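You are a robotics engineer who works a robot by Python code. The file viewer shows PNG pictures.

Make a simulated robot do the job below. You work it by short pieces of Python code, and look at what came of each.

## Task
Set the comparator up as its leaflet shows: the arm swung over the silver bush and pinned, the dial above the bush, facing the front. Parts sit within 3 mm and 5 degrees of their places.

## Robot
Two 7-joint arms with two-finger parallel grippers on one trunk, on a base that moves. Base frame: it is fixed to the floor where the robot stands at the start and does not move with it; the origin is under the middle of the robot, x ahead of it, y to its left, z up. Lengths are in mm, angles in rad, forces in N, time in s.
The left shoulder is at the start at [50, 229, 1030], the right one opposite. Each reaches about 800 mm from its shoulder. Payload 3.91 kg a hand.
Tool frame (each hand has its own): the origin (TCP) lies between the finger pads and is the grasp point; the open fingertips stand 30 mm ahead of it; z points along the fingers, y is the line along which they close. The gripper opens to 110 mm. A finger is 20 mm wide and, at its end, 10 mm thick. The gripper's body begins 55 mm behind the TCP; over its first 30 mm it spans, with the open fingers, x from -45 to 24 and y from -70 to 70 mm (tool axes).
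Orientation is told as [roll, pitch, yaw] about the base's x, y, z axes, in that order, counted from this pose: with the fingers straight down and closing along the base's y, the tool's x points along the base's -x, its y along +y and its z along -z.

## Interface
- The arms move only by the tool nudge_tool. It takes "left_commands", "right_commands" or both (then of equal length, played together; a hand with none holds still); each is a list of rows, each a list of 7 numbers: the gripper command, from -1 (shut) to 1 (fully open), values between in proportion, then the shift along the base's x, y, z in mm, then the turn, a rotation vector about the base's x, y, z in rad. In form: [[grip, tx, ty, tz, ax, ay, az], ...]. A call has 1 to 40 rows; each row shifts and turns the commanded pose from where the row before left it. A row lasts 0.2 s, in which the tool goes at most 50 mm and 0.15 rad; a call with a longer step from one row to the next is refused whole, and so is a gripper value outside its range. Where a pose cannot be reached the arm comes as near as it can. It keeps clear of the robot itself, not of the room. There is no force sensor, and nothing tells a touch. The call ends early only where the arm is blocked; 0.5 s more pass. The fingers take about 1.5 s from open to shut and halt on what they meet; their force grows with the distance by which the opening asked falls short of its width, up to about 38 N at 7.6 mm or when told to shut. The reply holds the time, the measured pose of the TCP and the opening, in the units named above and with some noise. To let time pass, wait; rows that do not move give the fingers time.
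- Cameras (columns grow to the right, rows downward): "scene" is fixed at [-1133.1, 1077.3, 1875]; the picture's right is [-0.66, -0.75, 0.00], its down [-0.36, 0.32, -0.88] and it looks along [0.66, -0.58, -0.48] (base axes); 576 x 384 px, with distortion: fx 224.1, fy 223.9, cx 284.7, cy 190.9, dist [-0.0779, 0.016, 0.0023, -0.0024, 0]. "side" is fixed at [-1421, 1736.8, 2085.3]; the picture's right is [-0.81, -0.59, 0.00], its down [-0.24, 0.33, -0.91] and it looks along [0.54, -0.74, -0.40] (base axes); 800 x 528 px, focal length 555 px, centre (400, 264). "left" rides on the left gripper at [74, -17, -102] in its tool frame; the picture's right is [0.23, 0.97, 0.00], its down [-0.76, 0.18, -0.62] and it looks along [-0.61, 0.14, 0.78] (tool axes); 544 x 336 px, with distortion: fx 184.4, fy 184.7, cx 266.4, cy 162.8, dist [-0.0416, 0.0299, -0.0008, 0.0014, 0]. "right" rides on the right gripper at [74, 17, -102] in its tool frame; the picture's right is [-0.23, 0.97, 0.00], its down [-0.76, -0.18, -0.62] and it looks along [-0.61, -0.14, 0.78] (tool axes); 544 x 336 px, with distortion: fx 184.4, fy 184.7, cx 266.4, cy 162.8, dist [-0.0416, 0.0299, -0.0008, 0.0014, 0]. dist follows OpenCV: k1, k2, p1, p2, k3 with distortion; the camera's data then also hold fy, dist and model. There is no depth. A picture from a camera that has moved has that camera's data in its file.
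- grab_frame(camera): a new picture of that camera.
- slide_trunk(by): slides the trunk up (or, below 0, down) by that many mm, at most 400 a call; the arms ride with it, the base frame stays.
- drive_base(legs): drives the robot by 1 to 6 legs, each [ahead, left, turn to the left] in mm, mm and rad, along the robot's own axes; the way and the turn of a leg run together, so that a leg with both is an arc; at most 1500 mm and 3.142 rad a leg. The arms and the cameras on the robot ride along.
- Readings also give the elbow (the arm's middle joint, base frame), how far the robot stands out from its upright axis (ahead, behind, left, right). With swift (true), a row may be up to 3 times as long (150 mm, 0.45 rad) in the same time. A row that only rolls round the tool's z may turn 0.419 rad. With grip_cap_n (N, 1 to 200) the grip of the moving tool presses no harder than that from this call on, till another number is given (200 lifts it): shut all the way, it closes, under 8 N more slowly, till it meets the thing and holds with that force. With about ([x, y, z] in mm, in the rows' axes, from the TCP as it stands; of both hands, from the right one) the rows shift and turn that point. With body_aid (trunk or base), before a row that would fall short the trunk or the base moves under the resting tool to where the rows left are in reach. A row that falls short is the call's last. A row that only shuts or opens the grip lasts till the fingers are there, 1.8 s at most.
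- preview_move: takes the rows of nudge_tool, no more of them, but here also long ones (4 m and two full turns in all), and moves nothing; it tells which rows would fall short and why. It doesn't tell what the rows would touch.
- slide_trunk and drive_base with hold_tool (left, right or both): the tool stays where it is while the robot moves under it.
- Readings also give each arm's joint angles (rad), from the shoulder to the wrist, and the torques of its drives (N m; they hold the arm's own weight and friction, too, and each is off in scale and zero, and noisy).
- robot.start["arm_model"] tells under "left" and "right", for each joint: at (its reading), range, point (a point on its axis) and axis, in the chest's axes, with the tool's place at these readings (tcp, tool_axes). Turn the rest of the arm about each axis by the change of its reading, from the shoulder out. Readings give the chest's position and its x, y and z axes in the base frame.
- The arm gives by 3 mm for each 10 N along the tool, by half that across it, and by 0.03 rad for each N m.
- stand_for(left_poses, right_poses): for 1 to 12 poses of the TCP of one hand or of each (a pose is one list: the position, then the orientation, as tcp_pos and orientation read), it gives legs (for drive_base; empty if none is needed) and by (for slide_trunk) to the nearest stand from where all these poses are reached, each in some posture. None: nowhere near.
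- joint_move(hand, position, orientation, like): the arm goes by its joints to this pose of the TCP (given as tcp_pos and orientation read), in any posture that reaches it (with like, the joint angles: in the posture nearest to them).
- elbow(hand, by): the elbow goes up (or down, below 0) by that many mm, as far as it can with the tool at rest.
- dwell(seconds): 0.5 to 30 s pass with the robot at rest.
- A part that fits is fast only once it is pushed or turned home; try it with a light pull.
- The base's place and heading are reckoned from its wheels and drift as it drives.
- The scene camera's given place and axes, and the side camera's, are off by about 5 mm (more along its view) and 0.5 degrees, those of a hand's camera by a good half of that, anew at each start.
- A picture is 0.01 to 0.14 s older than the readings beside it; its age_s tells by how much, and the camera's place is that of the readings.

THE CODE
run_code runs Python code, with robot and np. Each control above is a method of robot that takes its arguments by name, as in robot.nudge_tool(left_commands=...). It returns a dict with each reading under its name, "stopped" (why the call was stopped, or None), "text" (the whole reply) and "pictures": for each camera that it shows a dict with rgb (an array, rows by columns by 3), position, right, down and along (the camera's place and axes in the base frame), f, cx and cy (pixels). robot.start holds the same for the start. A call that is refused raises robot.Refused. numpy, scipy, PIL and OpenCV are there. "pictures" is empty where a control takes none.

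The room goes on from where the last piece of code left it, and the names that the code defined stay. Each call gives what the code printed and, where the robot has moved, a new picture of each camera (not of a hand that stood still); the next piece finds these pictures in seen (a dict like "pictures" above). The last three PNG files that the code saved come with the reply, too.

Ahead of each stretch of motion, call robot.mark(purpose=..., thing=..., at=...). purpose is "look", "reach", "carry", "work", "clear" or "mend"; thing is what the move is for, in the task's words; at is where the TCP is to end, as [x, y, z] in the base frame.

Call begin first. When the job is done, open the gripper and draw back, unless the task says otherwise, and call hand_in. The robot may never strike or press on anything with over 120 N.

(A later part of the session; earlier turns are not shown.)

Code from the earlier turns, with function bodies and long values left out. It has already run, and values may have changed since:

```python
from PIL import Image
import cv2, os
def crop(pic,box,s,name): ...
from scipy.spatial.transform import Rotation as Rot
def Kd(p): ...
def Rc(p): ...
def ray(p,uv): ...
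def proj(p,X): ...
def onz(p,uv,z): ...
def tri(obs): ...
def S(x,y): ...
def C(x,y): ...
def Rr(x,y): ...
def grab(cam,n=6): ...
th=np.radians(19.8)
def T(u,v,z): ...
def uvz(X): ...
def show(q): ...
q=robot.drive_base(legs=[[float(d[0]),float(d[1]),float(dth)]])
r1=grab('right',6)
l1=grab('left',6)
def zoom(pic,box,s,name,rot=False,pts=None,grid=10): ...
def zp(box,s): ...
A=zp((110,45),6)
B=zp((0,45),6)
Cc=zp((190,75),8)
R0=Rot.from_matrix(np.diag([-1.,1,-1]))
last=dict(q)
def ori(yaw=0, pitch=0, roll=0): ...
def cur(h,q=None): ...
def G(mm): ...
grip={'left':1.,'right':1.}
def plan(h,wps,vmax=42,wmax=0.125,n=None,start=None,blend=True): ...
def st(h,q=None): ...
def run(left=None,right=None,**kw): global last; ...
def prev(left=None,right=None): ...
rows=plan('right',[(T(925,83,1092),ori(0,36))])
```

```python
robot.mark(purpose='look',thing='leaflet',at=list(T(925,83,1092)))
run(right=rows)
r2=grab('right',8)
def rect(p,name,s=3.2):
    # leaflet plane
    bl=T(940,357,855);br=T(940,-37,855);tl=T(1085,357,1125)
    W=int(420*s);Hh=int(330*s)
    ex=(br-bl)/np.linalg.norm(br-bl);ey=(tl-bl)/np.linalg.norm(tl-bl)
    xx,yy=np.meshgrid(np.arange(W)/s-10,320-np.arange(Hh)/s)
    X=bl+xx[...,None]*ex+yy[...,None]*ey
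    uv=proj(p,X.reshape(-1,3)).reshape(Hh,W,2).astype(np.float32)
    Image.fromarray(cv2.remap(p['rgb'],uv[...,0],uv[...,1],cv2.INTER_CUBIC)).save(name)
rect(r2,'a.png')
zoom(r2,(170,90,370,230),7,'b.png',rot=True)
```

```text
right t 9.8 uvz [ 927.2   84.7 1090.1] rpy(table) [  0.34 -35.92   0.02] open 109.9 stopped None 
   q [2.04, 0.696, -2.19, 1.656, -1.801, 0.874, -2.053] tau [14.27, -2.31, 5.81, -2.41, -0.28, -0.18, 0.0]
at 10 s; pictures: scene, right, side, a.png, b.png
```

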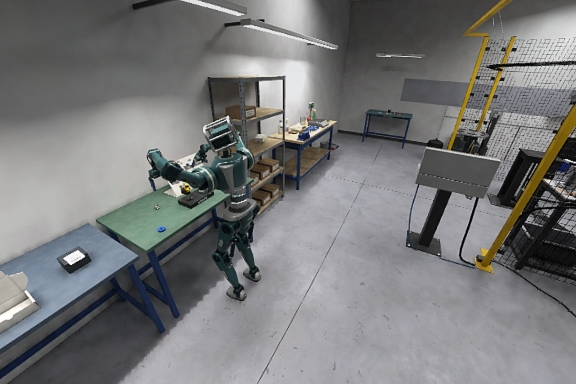

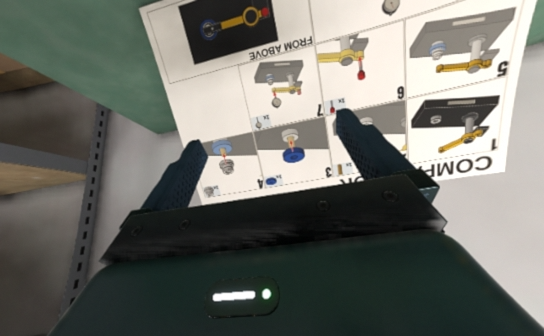

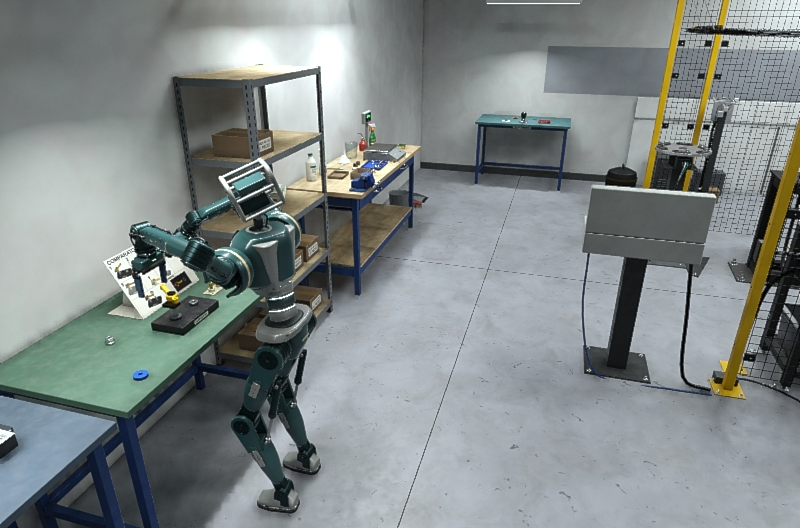

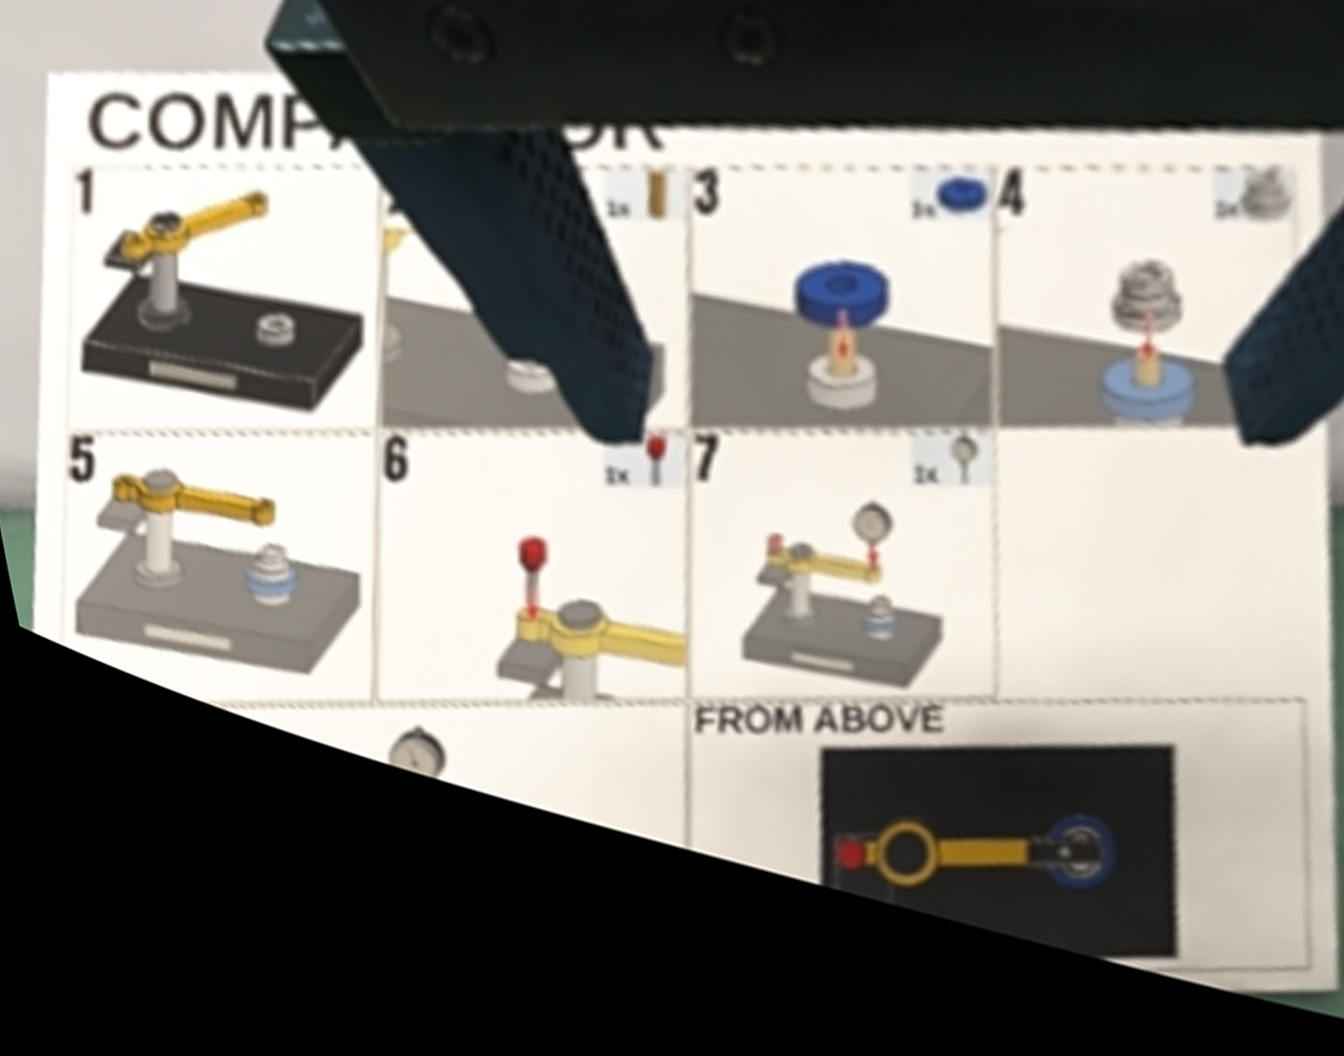

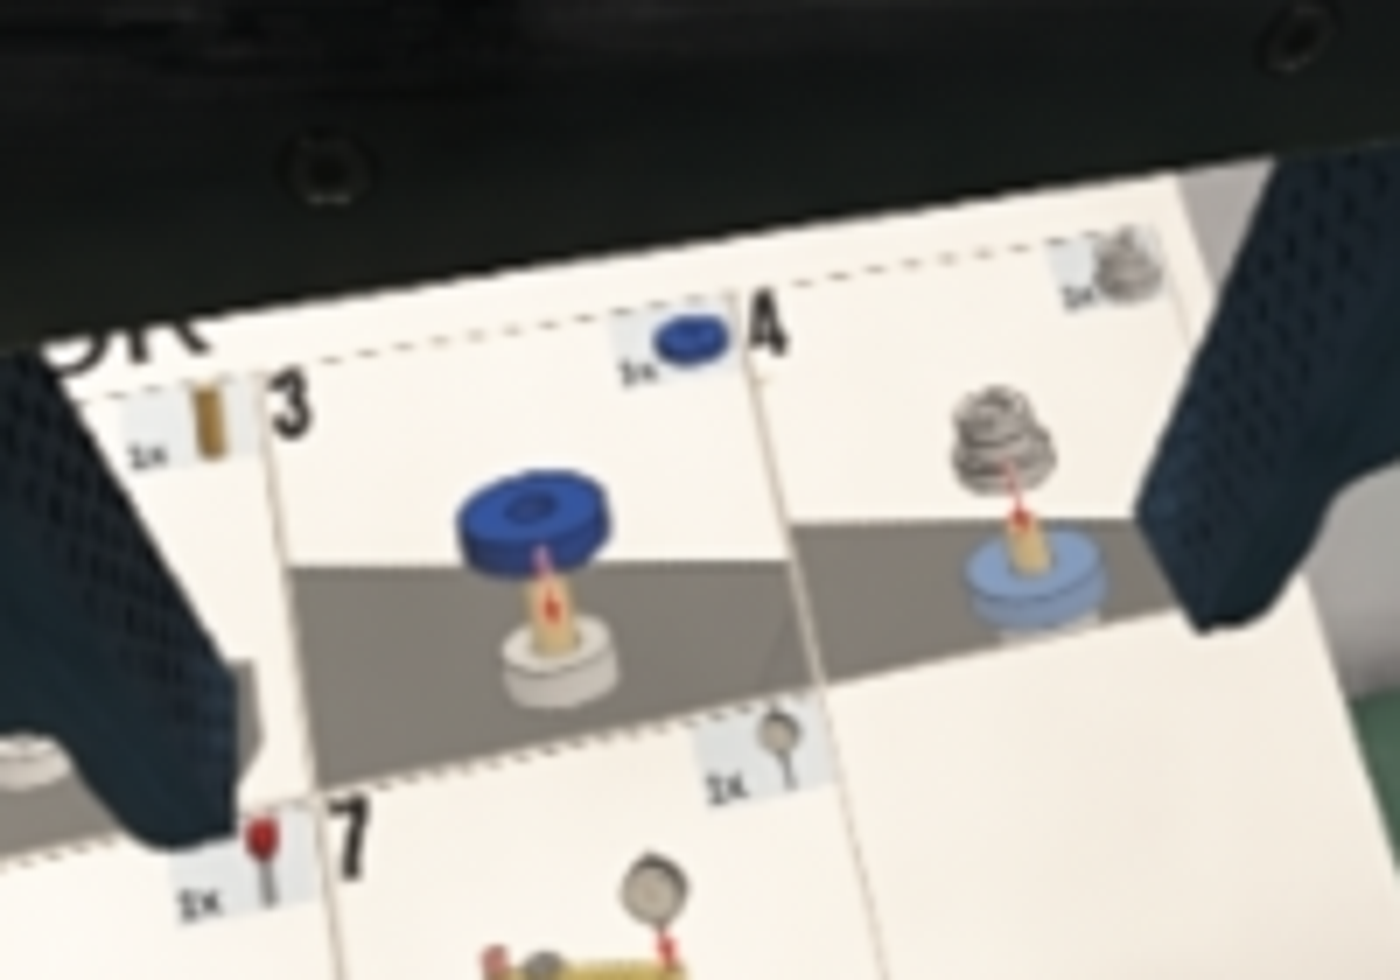

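```python
robot.mark(purpose='reach',thing='brass peg',at=list(T(808,46,915)))
run(right=plan('right',[(T(808,46,975),ori(),44)]))
r3=grab('right',8)
zoom(r3,(150,30,350,190),7,'a.png')
```

```text
right t 11.9 uvz [805.   43.7 975.5] rpy(table) [-0.29  0.11 -0.09] open 43.6 stopped None 
   q [1.838, 0.813, -2.157, 1.676, -1.422, 1.173, -2.353] tau [13.63, -1.99, 5.44, -1.26, 0.09, 0.16, -0.04]
at 12 s; pictures: scene, right, side, a.png
```

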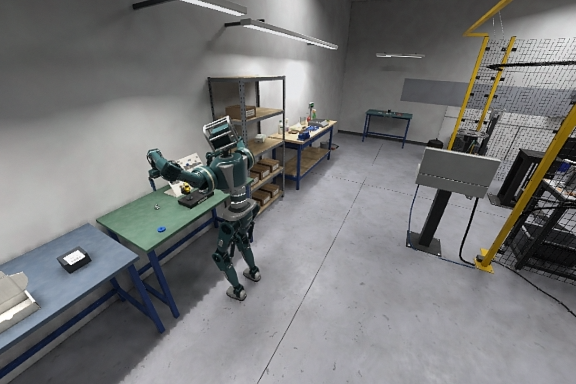

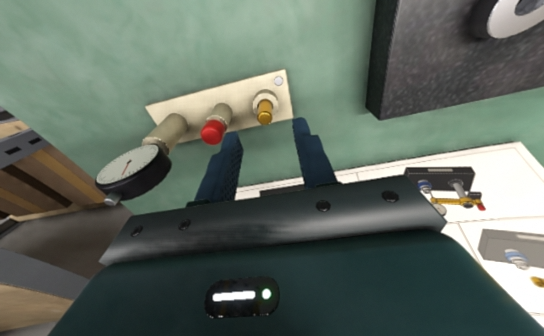

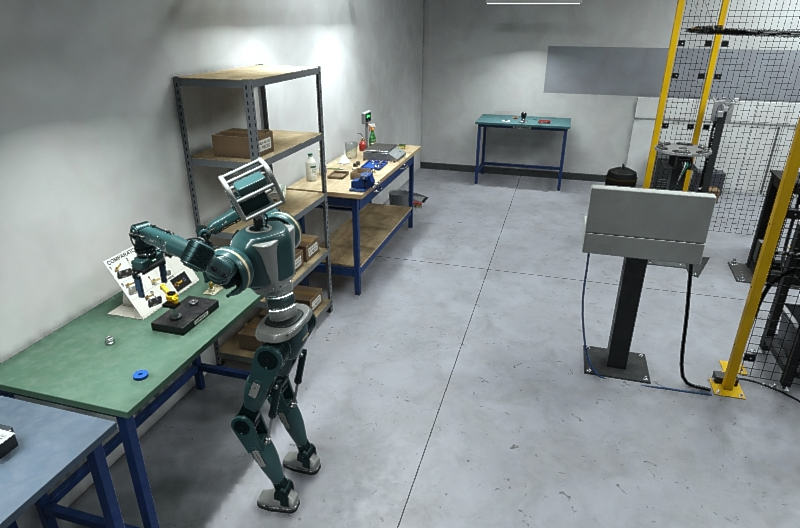

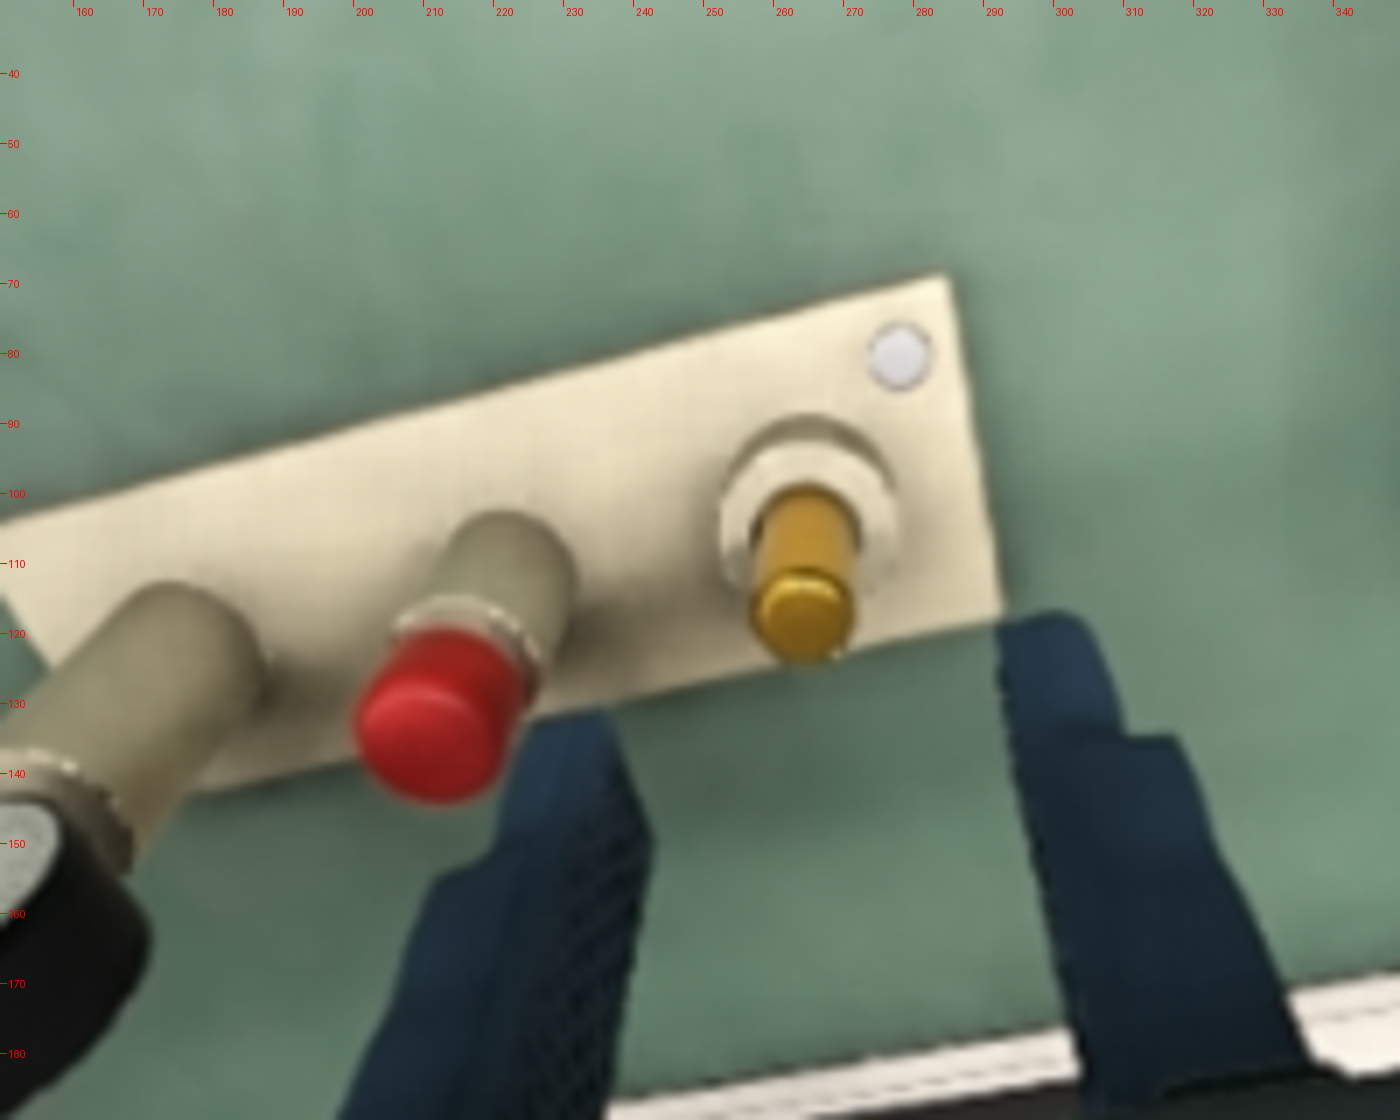

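```python
qq=robot.grab_frame(camera='right'); print(qq.keys())
for i in range(4):
    qq=robot.grab_frame(camera='right'); print(uvz(qq['pictures']['right']['position']),qq['pictures']['right']['along'])
zoom(r3,(240,60,310,135),14,'a.png',grid=5)
zoom(r3,(85,90,235,215),9,'b.png')
zoom(r3,(355,0,544,220),6,'c.png')
```

```text
dict_keys(['stopped', 'text', 'taken', 'pictures'])
[ 733.178   61.798 1076.6  ] [ 0.621  0.068 -0.781]
[ 733.178   61.798 1076.6  ] [ 0.621  0.068 -0.781]
[ 733.178   61.798 1076.6  ] [ 0.621  0.068 -0.781]
[ 733.178   61.798 1076.6  ] [ 0.621  0.068 -0.781]
at 12 s; pictures: a.png, b.png, c.png
```

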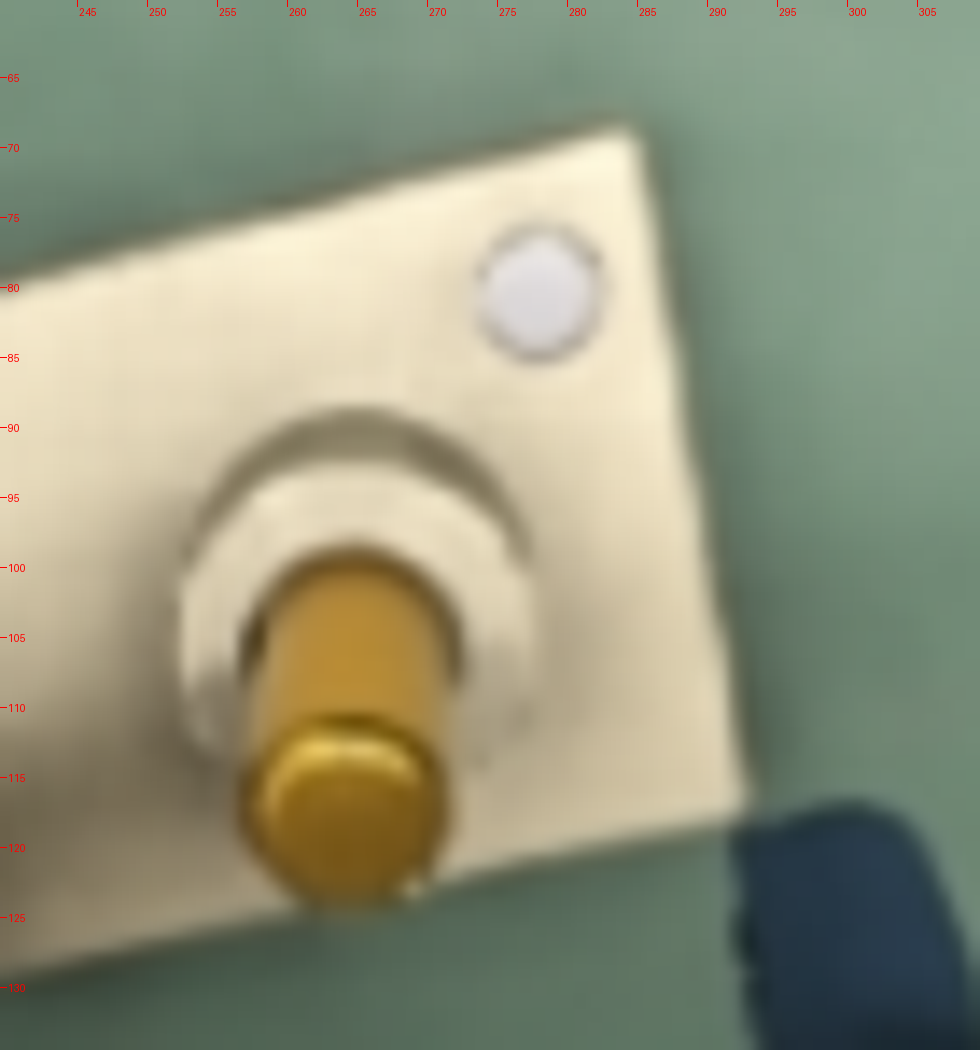

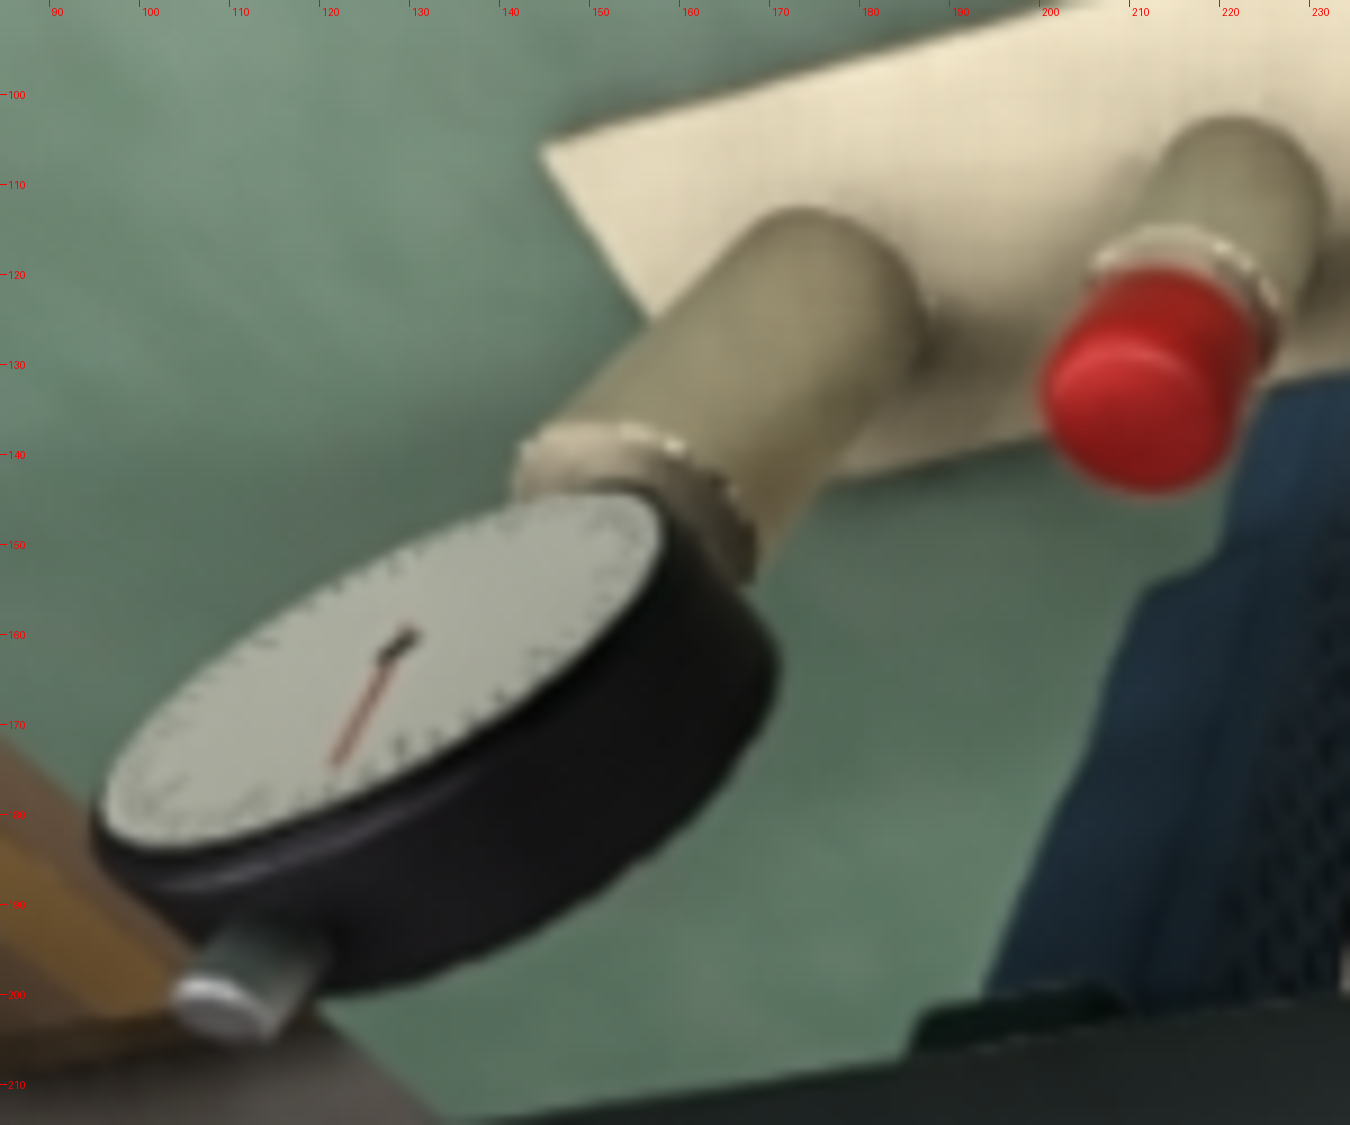

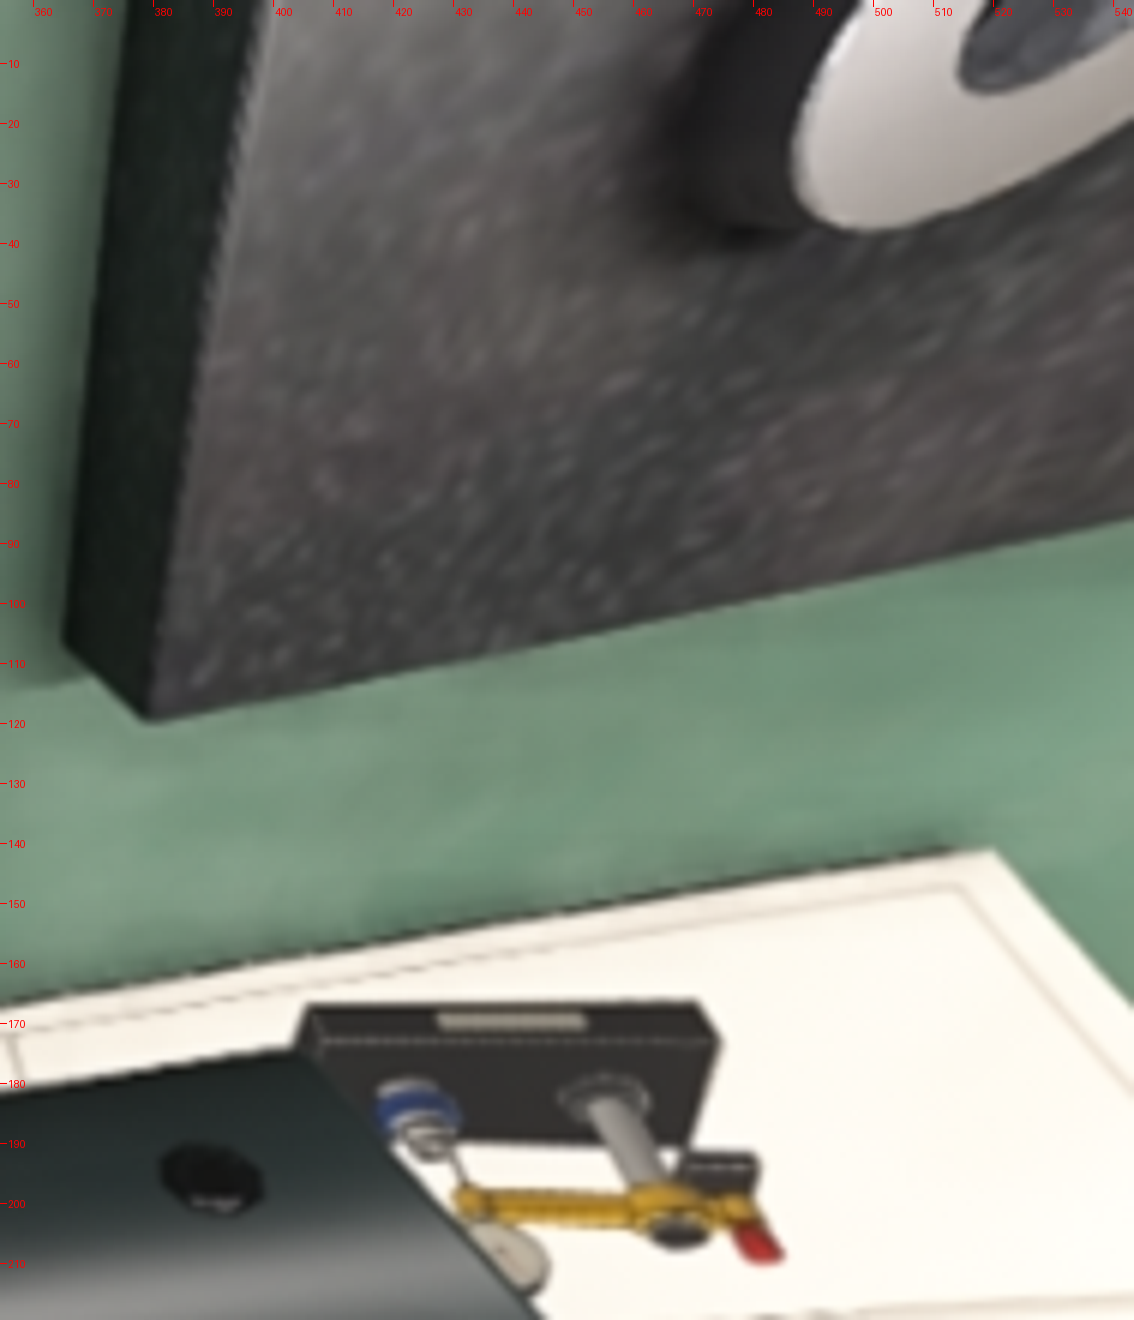

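```python
def toolpose(p,h):
    # tool pose implied by a camera pose with nominal mount
    s=1 if h=='right' else -1
    off=np.array([74,17*s,-102.])
    return None
p,R=cur('right')
for pic in (last['pictures']['right'],seen['right'],r3):
    print(uvz(pic['position']),(R*R0).inv().apply(pic['position']-p), (R*R0).inv().apply(Rc(pic)).round(4).tolist())
for h in ('left','right'):
    p,R=cur(h,robot.start); pic=robot.start['pictures'][h]
    print(h,(R*R0).inv().apply(pic['position']-p), (R*R0).inv().apply(Rc(pic)).round(4).tolist())
    p,R=cur(h,q); pic={'left':l1,'right':r1}[h]
    print(h,(R*R0).inv().apply(pic['position']-p), (R*R0).inv().apply(Rc(pic)).round(4).tolist())
print(last['text'])
zoom(r1,(115,112,210,172),14,'a.png',grid=5)
zoom(r2,(130,0,330,140),7,'b.png')
```

```text
Traceback (most recent call last):
  File "code11", line 8, in <module>
    for pic in (last['pictures']['right'],seen['right'],r3):
                ~~~~~~~~~~~~~~~~^^^^^^^^^
KeyError: 'right'
at 12 s; pictures: none, as the robot has not moved
```

```python
p,R=cur('right')
for pic in (seen['right'],r3):
    print(uvz(pic['position']),(R*R0).inv().apply(pic['position']-p), (R*R0).inv().apply(Rc(pic)).round(4).tolist())
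for h in ('left','right'):
    p,R=cur(h,robot.start); pic=robot.start['pictures'][h]
    print(h,(R*R0).inv().apply(pic['position']-p), (R*R0).inv().apply(Rc(pic)).round(4).tolist())
    p,R=cur(h,q); pic={'left':l1,'right':r1}[h]
    print(h,(R*R0).inv().apply(pic['position']-p), (R*R0).inv().apply(Rc(pic)).round(4).tolist())
print(last['text']); print(qq['text'],qq['taken'])
zoom(r1,(115,112,210,172),14,'a.png',grid=5)
zoom(r2,(130,0,330,140),7,'b.png')
```

```text
[ 733.178   61.798 1076.6  ] [  72.046   17.478 -101.045] [[-0.2277, 0.9737, -0.0008], [-0.7601, -0.1783, -0.6249], [-0.6086, -0.1417, 0.7807]]
[ 733.178   61.798 1076.6  ] [  72.046   17.478 -101.045] [[-0.2277, 0.9737, -0.0008], [-0.7601, -0.1783, -0.6249], [-0.6086, -0.1417, 0.7807]]
left [  73.314  -16.427 -102.873] [[0.2297, 0.9733, 0.0026], [-0.7601, 0.1811, -0.6241], [-0.6078, 0.1414, 0.7814]]
left [  72.452  -16.275 -101.618] [[0.2265, 0.974, 0.0002], [-0.7614, 0.1772, -0.6236], [-0.6075, 0.1411, 0.7817]]
right [  73.316   18.831 -102.336] [[-0.2279, 0.9737, 0.0004], [-0.7623, -0.1781, -0.6222], [-0.6057, -0.1421, 0.7829]]
right [  73.07    17.298 -102.383] [[-0.2279, 0.9737, -0.0032], [-0.7613, -0.1802, -0.6229], [-0.607, -0.1395, 0.7823]]
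time: 11.9
left_tcp_pos: [309.3, 826.6, 1232.5]
left_orientation: [0.0, -0.001, 0.359]
left_opening: 109.7
left_joint angles: [0.513, 2.258, -0.133, 2.201, 2.32, -1.564, 0.4]
left_joint torques: [2.25, 6.92, 3.23, -4.03, 0.01, -0.01, 0.01]
left_elbow: [7.9, 824.7, 1409.5]
right_tcp_pos: [742.6, 313.8, 975.5]
right_orientation: [-0.005, 0.002, 0.344]
right_opening: 43.6
right_joint angles: [1.838, 0.813, -2.157, 1.676, -1.422, 1.173, -2.353]
right_joint torques: [13.63, -1.99, 5.44, -1.26, 0.09, 0.16, -0.04]
right_elbow: [605.7, 68.4, 1281.9]
right joints allow a turn about the tool's z of: [5.411, -0.524]
trunk travel left (down, up): [-449.0, 54.0]
robot x, y, heading: [197.8, 393.9, 0.353]
stands out: [530.0, 295.0, 543.0, 516.0]
chest position: [198.7, 393.4, 1231.5]
chest axes: [[0.9373, 0.3485, -0.0001], [-0.3485, 0.9373, 0.0], [0.0001, 0.0, 1.0]]
taken
at 12 s; pictures: a.png, b.png
```

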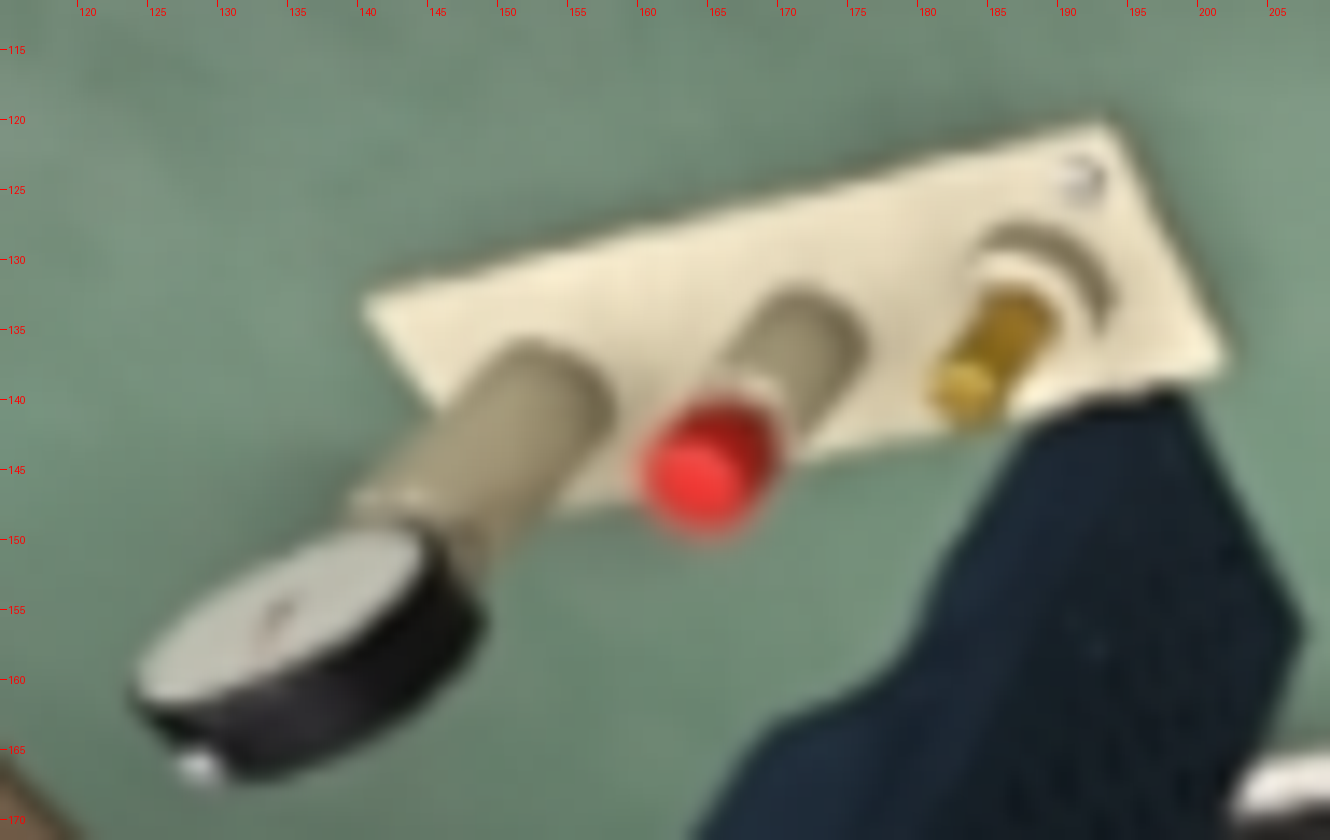

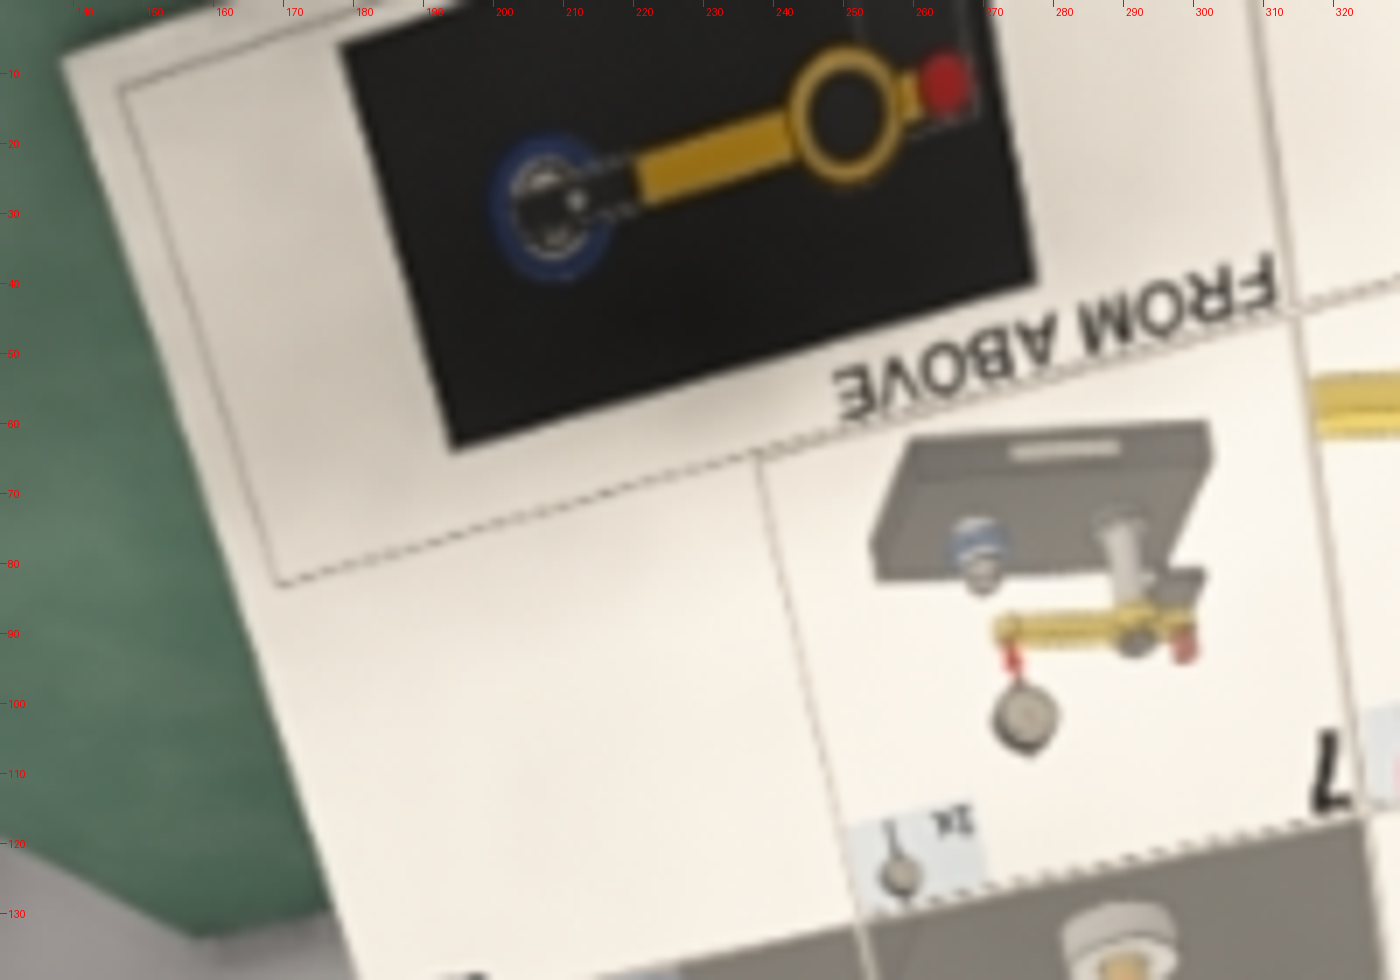

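```python
lq=robot.grab_frame(camera='left')['pictures']['left']; print(lq['position'],l1['position'],lq['along'],l1['along'])
A1=zp((115,112),14);A3=zp((240,60),14);B3=zp((85,90),9);C3=zp((355,0),6)
OB={ 'rackFL':[(r1,A1(1108,118)),(r3,A3(637,122))],
 'rackFR':[(r1,A1(362,302)),(r3,B3(538,150))],
 'rackBL':[(r1,A1(1231,366)),(r3,A3(752,818)),(l1,B(135,372))],
 'screw':[(r1,A1(1081,180)),(r3,A3(540,294))],
 'pegtop':[(r1,A1(966,390)),(r3,A3(344,820))],
 'pintop':[(r1,A1(692,482)),(r3,B3(1130,412))],
 'dialknob':[(r1,A1(199,768)),(r3,B3(222,1008))],
 'dialhub':[(r1,A1(282,612)),(r3,B3(400,645))],
 'BR':[(r1,A(724,573)),(r3,C3(150,724)),(l1,B(342,470))],
 'leafBL':[(r1,A(1156,622)),(r3,C3(995,850))],
}
for n,o in OB.items():
    X,e=tri(o); print(n,uvz(X),e)
def tool2base(h,pts,q=None):
    p,R=cur(h,q); return p+(R*R0).apply(np.array(pts,float))
w=43.6/2
fp=[[x,sy*y,z] for x in (-10,10) for sy in (-1,1) for y in (w,w+10) for z in (30,)]+[[x,sy*w,z] for x in (-10,10) for sy in (-1,1) for z in (20,10,0,-10)]
zoom(r3,(190,95,340,205),9,'a.png',pts=proj(r3,tool2base('right',fp)))
```

```text
[ 247.2  784.9 1335.3] [ 247.2  784.5 1335.2] [ 0.521  0.345 -0.78 ] [ 0.521  0.346 -0.78 ]
rackFL [781.095  70.438 850.32 ] [array([0.1, 0.2]), array([-0.3, -0.6])]
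rackFR [ 785.436 -116.94   842.839] [array([-0.3, -0. ]), array([0.7, 0.1])]
rackBL [841.435  71.383 854.491] [array([0.1, 0.7]), array([ 0.4, -0. ]), array([-0.2, -0.9])]
screw [791.233  60.444 854.076] [array([0.1, 0.2]), array([-0.2, -0.6])]
pegtop [812.158  39.526 897.69 ] [array([0.2, 0.5]), array([-0.3, -1.3])]
pintop [813.647 -18.839 908.302] [array([0.1, 0.3]), array([-0.2, -0.8])]
dialknob [804.913 -69.195 995.009] [array([0.3, 0.1]), array([-1.2, -0.4])]
dialhub [790.838 -58.24  970.191] [array([0.1, 0.1]), array([-0.3, -0.3])]
BR [849.438 163.44  887.065] [array([-0. ,  0.4]), array([ 0.3, -0.3]), array([ 0.1, -0.3])]
leafBL [946.458 365.847 854.74 ] [array([0. , 0.2]), array([ 0.1, -0.5])]
at 12 s; pictures: a.png
```

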